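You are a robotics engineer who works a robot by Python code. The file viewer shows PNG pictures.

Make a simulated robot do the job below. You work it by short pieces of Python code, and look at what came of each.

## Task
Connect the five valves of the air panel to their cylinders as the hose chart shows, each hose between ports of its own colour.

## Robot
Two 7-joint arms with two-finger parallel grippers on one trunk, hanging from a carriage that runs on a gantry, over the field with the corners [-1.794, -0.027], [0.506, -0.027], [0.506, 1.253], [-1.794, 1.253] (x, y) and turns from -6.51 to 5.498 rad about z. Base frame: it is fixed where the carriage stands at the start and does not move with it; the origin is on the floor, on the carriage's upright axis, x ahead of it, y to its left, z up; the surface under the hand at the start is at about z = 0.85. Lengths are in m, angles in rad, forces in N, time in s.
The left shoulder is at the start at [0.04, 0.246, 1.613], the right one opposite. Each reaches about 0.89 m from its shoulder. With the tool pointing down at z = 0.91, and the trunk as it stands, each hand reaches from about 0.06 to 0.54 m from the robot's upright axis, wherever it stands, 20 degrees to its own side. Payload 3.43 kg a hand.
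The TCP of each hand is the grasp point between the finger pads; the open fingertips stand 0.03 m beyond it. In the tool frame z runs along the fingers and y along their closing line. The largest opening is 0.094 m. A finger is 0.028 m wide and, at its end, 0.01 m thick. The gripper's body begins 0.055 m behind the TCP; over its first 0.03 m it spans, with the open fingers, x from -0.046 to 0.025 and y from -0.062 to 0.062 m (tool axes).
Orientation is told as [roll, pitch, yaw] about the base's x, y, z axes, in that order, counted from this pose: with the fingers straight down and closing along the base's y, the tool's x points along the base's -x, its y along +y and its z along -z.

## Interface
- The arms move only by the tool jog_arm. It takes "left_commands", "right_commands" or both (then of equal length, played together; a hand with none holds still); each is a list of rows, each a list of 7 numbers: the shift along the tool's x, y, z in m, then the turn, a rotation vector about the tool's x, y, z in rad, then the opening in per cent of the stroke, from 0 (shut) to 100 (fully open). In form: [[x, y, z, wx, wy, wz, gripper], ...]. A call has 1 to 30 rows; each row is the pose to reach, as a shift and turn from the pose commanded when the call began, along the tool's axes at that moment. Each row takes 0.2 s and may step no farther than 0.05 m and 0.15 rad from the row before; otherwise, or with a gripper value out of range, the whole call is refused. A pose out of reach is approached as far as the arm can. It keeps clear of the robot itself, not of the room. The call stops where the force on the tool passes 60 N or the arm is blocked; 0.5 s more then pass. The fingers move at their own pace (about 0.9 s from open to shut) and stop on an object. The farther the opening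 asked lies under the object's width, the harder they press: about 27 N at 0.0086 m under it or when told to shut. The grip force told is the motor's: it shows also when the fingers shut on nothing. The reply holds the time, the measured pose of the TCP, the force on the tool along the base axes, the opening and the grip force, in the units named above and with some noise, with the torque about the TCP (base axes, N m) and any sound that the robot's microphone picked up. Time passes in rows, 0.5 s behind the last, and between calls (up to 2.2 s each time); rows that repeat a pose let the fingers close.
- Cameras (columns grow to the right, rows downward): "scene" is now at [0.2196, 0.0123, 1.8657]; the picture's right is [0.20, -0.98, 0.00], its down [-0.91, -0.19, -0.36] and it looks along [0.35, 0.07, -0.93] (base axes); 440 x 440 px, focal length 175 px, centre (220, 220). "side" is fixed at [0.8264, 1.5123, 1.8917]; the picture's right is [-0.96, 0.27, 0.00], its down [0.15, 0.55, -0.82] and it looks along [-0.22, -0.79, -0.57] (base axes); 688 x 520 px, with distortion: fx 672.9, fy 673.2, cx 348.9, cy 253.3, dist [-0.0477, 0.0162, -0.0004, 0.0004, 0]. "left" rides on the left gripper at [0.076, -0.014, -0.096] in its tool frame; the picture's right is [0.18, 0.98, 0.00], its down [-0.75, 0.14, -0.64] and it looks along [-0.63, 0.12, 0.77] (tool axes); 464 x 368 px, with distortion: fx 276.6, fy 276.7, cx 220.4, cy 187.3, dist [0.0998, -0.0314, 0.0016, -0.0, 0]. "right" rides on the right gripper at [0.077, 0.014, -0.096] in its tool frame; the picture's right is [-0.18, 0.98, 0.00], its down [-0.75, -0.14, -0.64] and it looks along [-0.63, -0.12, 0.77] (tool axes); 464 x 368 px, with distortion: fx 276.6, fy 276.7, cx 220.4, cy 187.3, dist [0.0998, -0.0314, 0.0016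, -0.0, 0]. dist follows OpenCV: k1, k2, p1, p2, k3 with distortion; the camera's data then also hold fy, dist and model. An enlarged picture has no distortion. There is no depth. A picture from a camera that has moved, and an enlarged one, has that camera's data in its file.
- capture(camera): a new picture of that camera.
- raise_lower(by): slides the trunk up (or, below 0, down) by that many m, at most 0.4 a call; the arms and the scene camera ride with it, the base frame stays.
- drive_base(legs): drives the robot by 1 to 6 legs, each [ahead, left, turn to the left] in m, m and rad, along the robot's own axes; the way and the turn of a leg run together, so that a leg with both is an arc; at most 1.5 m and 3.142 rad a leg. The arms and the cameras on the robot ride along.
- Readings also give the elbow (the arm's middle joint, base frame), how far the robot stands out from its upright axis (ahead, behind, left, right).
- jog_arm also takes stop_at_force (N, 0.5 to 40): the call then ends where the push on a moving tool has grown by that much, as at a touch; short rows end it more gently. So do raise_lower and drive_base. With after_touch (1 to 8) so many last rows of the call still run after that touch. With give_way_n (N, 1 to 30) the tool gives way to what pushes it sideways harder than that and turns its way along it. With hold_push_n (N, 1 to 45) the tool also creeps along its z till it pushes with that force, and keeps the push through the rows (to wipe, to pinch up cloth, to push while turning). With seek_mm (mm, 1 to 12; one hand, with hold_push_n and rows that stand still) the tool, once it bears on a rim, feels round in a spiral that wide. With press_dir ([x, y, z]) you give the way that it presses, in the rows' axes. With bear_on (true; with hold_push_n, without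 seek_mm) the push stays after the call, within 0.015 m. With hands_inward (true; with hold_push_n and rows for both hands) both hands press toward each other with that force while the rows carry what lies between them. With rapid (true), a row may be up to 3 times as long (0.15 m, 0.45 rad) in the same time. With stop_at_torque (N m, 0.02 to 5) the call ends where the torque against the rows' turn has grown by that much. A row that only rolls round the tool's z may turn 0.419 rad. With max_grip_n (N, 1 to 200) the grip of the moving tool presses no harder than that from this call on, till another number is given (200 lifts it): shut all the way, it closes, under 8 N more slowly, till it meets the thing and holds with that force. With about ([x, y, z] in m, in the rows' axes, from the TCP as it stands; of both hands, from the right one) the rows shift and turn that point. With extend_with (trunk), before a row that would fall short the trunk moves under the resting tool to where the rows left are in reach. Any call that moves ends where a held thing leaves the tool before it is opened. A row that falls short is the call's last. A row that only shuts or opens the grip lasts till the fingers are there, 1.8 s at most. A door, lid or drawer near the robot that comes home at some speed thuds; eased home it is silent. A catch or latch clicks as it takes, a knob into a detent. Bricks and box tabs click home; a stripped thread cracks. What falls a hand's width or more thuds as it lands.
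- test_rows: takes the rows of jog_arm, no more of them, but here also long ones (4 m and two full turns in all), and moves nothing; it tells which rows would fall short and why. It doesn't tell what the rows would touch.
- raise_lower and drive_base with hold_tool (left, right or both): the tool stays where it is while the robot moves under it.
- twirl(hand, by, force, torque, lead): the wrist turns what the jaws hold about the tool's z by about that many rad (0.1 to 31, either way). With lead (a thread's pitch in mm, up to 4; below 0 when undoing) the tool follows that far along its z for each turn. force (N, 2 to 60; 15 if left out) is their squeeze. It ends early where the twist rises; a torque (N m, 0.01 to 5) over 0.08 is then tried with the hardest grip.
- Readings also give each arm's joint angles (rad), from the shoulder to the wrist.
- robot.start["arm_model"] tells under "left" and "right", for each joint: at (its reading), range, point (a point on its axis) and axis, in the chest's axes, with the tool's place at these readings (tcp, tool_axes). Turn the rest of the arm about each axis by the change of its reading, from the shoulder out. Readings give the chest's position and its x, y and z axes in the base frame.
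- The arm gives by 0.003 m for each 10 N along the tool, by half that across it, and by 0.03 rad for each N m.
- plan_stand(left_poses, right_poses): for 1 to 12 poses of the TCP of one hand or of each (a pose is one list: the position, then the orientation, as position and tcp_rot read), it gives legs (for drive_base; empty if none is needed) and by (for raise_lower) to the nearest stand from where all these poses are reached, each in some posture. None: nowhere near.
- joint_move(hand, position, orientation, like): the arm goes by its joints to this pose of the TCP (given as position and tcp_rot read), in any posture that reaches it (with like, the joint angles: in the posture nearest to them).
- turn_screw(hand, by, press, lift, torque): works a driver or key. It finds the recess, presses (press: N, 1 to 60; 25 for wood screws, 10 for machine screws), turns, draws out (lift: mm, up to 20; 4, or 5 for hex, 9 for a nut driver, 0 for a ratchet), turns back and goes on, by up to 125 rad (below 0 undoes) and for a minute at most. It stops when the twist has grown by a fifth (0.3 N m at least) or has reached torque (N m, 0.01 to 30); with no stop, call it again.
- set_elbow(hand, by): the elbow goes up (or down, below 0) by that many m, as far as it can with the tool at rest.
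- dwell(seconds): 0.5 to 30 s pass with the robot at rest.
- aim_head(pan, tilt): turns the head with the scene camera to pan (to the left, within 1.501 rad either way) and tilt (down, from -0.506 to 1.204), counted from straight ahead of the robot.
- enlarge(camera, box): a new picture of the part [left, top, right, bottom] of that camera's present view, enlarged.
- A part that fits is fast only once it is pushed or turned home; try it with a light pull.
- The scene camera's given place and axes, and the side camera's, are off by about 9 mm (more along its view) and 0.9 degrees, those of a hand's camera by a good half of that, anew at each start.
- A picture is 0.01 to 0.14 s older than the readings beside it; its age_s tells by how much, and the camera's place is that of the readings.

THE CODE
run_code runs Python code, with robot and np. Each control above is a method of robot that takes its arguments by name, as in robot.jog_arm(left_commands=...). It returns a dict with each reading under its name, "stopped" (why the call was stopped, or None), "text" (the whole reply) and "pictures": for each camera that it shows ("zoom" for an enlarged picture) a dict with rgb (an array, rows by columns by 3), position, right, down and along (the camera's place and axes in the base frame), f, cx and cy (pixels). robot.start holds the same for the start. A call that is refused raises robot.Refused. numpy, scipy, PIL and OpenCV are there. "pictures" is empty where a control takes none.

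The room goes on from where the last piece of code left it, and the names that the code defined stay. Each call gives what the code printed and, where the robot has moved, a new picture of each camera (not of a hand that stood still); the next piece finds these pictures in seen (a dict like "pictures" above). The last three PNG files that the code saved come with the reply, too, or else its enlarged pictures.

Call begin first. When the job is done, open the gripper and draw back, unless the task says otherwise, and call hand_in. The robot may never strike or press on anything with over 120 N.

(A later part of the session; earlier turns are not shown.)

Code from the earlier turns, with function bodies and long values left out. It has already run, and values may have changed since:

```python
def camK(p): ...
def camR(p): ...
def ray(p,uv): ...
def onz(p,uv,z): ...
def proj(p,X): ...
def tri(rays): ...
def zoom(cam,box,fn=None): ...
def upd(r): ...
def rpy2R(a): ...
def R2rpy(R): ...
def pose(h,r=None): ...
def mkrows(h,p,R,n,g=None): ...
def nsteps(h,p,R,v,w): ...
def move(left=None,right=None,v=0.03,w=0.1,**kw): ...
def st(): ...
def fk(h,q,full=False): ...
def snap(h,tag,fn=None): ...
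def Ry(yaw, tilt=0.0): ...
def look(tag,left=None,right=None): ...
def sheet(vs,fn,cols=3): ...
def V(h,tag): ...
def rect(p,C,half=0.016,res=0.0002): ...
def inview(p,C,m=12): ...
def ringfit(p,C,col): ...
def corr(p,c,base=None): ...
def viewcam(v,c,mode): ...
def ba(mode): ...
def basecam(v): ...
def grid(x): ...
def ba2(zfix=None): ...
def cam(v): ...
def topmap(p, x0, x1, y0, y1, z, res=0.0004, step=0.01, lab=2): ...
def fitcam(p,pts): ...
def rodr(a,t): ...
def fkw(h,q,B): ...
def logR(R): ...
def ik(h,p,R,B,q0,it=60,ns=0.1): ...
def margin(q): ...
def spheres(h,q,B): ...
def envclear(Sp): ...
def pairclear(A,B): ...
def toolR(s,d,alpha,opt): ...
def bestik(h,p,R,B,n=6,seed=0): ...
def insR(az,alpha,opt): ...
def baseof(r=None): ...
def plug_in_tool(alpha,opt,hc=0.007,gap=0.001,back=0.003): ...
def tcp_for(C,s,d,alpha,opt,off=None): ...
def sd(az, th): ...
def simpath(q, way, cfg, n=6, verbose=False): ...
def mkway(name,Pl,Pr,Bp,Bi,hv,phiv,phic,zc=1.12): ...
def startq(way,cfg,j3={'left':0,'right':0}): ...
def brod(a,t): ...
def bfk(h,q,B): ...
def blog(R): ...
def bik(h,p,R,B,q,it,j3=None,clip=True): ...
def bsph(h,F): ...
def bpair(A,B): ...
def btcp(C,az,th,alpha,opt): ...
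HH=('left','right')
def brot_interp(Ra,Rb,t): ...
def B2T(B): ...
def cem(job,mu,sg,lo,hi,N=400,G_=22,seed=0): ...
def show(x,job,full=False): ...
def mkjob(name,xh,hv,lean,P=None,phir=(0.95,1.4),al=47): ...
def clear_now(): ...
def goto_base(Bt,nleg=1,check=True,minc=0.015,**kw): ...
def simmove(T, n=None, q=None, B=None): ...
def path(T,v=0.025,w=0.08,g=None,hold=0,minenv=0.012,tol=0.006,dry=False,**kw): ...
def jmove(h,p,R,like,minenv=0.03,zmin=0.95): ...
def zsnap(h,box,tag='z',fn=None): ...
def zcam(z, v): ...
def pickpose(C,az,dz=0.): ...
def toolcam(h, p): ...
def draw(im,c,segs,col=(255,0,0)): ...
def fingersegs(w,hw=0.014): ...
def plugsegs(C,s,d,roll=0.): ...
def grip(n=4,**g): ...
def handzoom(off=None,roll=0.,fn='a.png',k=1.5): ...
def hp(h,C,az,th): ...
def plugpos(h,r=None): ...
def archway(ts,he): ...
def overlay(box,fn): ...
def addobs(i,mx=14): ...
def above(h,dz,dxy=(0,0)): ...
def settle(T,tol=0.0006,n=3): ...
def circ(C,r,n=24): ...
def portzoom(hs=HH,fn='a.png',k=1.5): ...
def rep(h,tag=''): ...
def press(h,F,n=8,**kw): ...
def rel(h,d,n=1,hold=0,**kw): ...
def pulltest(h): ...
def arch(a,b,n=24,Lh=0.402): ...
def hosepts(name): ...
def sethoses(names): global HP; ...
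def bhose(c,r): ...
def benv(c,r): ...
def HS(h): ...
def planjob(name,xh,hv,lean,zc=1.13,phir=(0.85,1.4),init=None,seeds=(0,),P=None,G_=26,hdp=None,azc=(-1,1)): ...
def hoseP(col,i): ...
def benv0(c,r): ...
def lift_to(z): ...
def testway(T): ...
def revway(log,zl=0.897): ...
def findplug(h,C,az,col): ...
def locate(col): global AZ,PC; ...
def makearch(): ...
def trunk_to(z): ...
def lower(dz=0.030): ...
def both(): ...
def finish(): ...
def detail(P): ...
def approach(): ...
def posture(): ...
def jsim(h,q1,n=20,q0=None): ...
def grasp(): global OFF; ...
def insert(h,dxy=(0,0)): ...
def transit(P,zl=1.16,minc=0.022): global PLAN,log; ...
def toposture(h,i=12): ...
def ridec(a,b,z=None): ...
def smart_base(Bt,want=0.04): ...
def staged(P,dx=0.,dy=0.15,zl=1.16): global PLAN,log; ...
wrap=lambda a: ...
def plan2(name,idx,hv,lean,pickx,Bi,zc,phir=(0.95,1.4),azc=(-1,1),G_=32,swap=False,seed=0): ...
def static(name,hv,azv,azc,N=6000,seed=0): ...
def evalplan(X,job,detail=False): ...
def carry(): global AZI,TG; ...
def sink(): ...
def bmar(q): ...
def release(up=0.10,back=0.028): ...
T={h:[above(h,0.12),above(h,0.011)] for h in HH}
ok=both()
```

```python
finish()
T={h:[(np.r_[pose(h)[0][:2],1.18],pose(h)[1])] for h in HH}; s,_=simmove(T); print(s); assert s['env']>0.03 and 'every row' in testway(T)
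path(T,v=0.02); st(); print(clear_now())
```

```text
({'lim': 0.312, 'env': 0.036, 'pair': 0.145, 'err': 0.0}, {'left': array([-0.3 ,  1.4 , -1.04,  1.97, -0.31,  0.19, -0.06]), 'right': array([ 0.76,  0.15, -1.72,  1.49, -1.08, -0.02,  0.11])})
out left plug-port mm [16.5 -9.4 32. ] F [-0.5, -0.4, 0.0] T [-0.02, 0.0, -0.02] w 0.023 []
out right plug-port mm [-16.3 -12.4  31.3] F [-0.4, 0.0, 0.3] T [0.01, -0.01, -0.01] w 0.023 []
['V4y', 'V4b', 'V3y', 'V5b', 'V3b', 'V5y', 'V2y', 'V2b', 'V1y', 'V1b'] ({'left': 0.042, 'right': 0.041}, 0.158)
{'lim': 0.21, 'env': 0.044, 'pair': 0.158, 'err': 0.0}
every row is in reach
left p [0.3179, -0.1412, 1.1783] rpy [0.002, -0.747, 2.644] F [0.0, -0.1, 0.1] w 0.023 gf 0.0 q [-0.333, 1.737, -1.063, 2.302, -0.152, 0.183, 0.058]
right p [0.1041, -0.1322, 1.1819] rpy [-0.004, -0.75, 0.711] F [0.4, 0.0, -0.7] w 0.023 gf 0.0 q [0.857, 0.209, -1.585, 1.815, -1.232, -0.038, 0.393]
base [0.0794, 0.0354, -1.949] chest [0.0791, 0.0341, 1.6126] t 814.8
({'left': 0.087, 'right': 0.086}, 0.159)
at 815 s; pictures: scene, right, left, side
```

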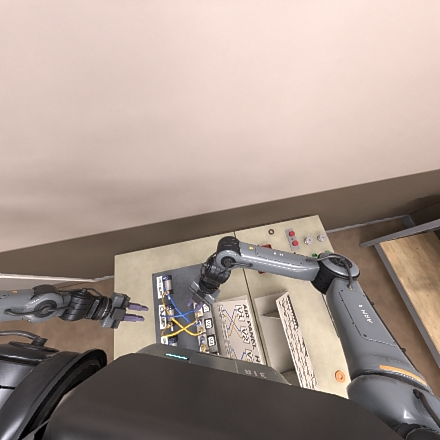

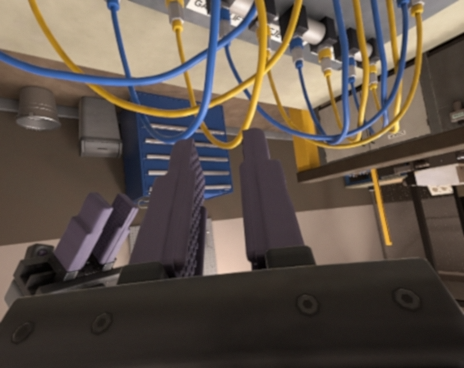

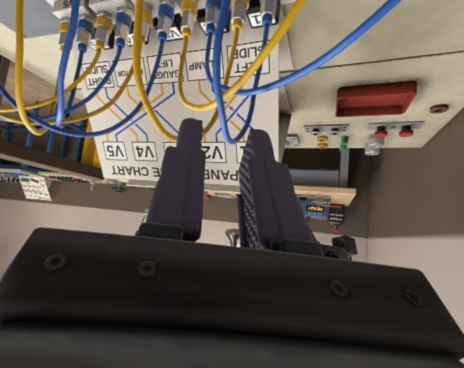

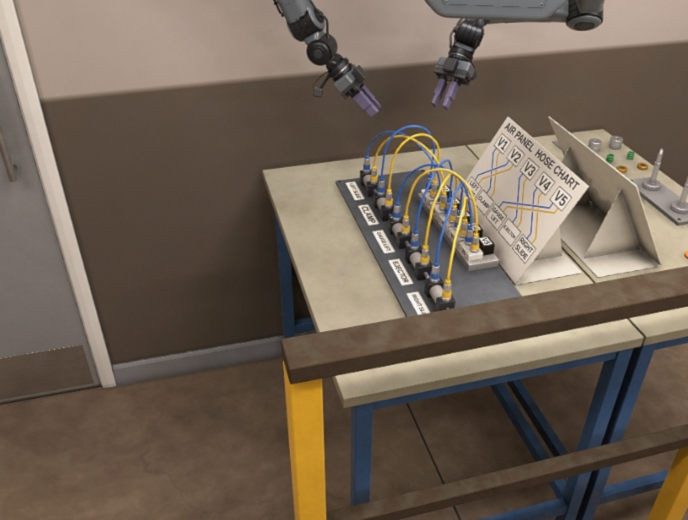

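```python
zoom('side',[335,110,535,320],'a.png')
zoom('side',[455,110,595,285],'b.png')
zoom('scene',[145,260,265,360],'c.png')
```

```text
at 815 s; pictures: a.png, b.png, c.png
```

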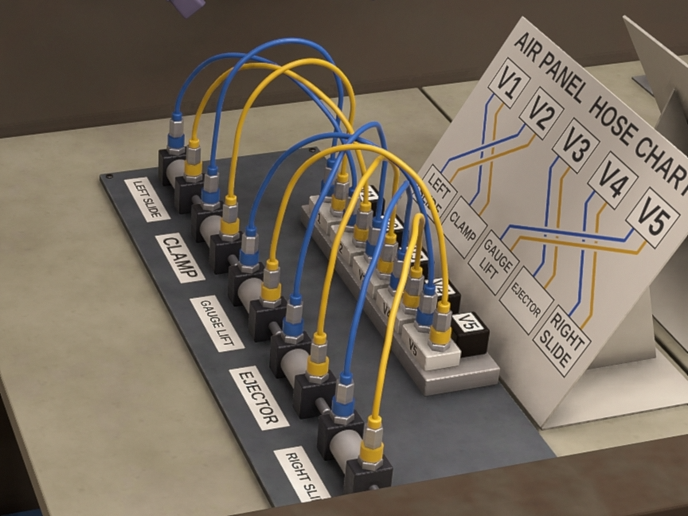

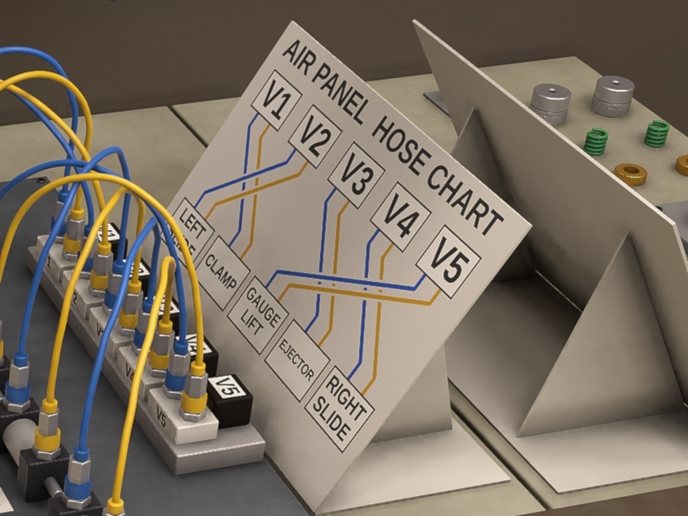

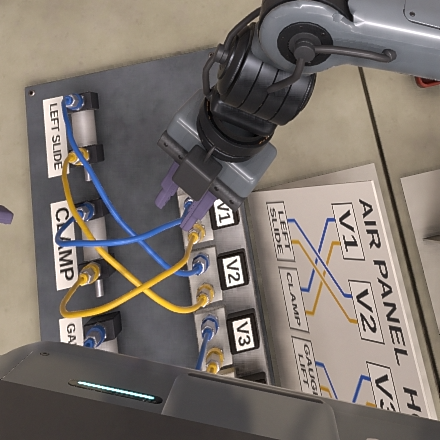

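```python
b=baseof()[:3]
for Bt in ([0.08,0.33,-1.95],[0.3,0.33,-1.95],[0.45,0.3,-1.57],[0.45,0.33,-1.95],[0.48,0.15,-1.2]):
    print(Bt,round(ridec(b,Bt),3))
```

```text
[0.08, 0.33, -1.95] 0.085
[0.3, 0.33, -1.95] 0.05
[0.45, 0.3, -1.57] 0.038
[0.45, 0.33, -1.95] 0.038
[0.48, 0.15, -1.2] 0.041
at 815 s; pictures: none, as the robot has not moved
```

```python
print(ridec(baseof()[:3],[0.08,0.45,-1.95]))
goto_base([0.08,0.40,-1.95],1,minc=0.04); upd(robot.dwell(seconds=0.5)); st(); print(clear_now())
```

```text
0.0850021778345108
ride clearance 0.085
base [0.0857, 0.3952, -1.952] want [ 0.08  0.4  -1.95]
left p [0.3187, 0.2175, 1.1795] rpy [0.002, -0.747, 2.637] F [0.3, 0.4, 0.2] w 0.023 gf 0.0 q [-0.333, 1.737, -1.061, 2.3, -0.152, 0.183, 0.058]
right p [0.1055, 0.2287, 1.1803] rpy [0.0, -0.75, 0.704] F [-0.5, 0.7, -0.5] w 0.023 gf 0.1 q [0.857, 0.209, -1.585, 1.815, -1.232, -0.037, 0.393]
base [0.0857, 0.3957, -1.952] chest [0.0826, 0.3953, 1.6125] t 817.8
({'left': 0.107, 'right': 0.101}, 0.16)
at 818 s; pictures: scene, right, left, side
```

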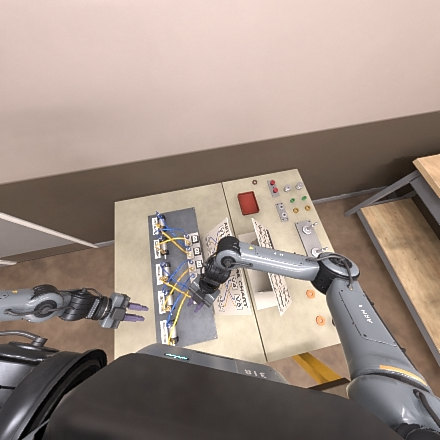

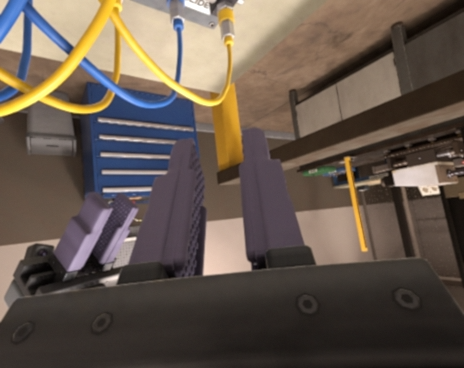

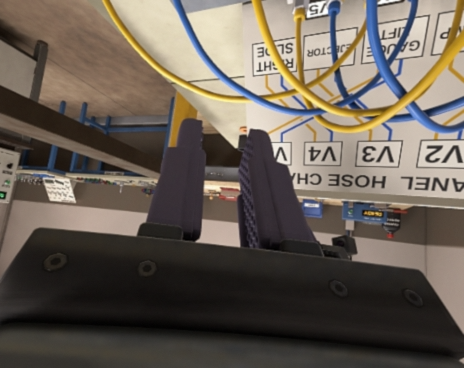

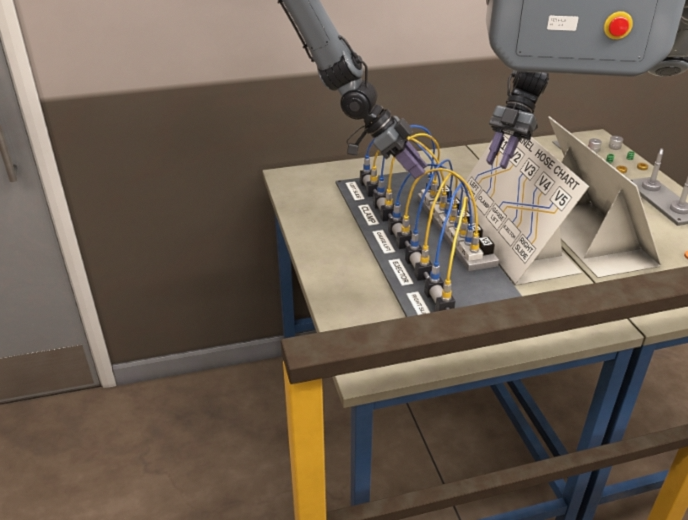

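```python
T={h:[(np.r_[pose(h)[0][:2],1.21],pose(h)[1])] for h in HH}; s,_=simmove(T); print(s); assert s['env']>0.04 and 'every row' in testway(T)
path(T,v=0.02)
goto_base([0.49,0.30,-1.95],1,minc=0.04); upd(robot.dwell(seconds=0.5))
grip(5,left=100,right=100); st(); print(clear_now())
```

```text
{'lim': 0.125, 'env': 0.112, 'pair': 0.16, 'err': 0.0}
every row is in reach
ride clearance 0.099
base [0.4815, 0.3005, -1.946] want [ 0.49  0.3  -1.95]
left p [0.7163, 0.1257, 1.2093] rpy [0.001, -0.747, 2.644] F [-0.1, -0.3, -0.2] w 0.0936 gf 0.0 q [-0.323, 1.838, -1.08, 2.386, -0.11, 0.192, 0.086]
right p [0.5059, 0.1366, 1.21] rpy [-0.003, -0.751, 0.711] F [-0.5, 0.3, 0.4] w 0.0937 gf 0.1 q [0.932, 0.213, -1.595, 1.894, -1.218, 0.005, 0.485]
base [0.4824, 0.3027, -1.941] chest [0.4817, 0.3019, 1.614] t 825.2
({'left': 0.42, 'right': 0.212}, 0.158)
at 825 s; pictures: scene, right, left, side
```

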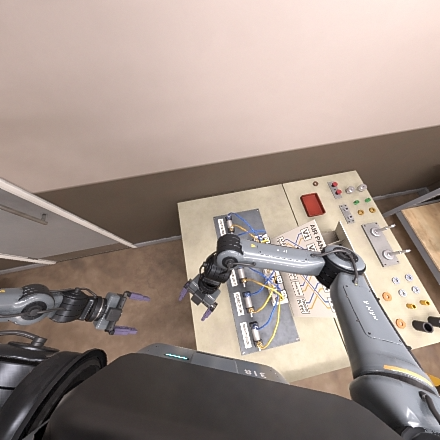

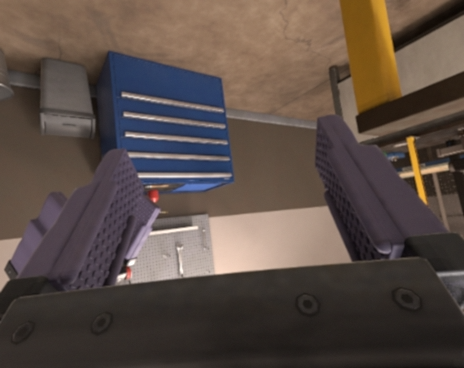

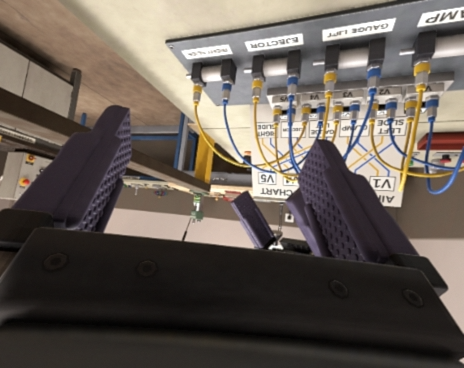

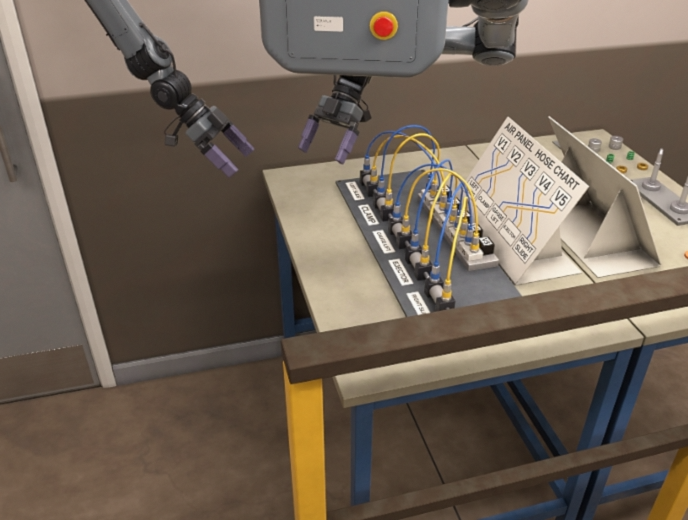

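```python
zoom('scene',[222,262,312,356],'a.png')
zoom('left',[180,15,464,185],'b.png')
zoom('side',[350,140,500,315],'c.png')
```

```text
at 825 s; pictures: a.png, b.png, c.png
```

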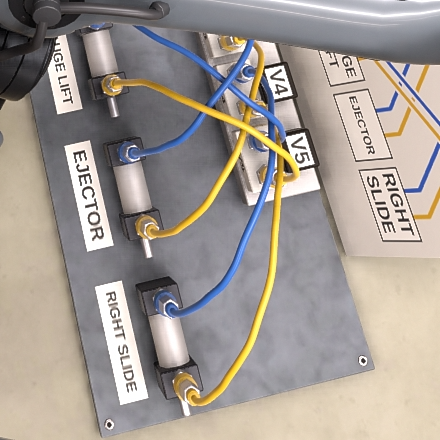

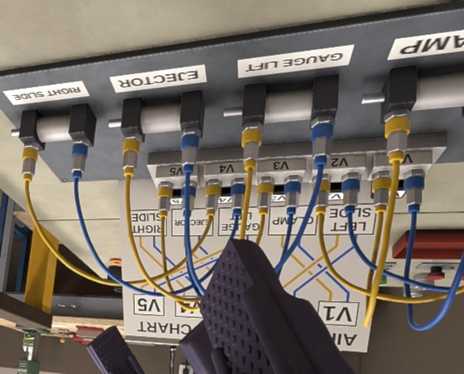

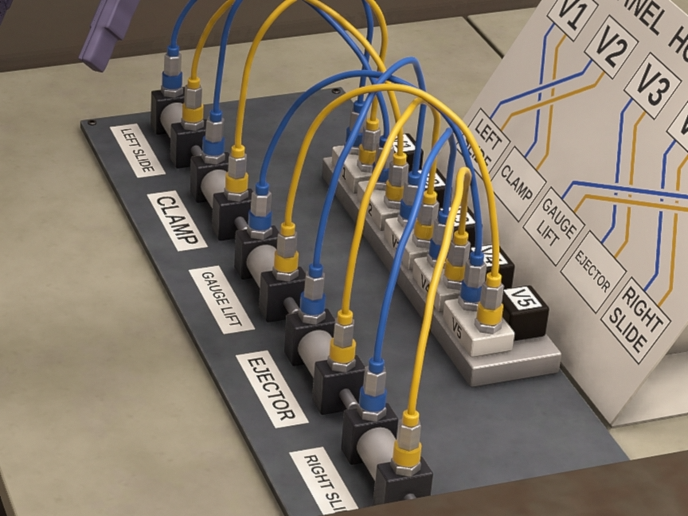

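Request:
hand_in()

```text
Handed in.
```

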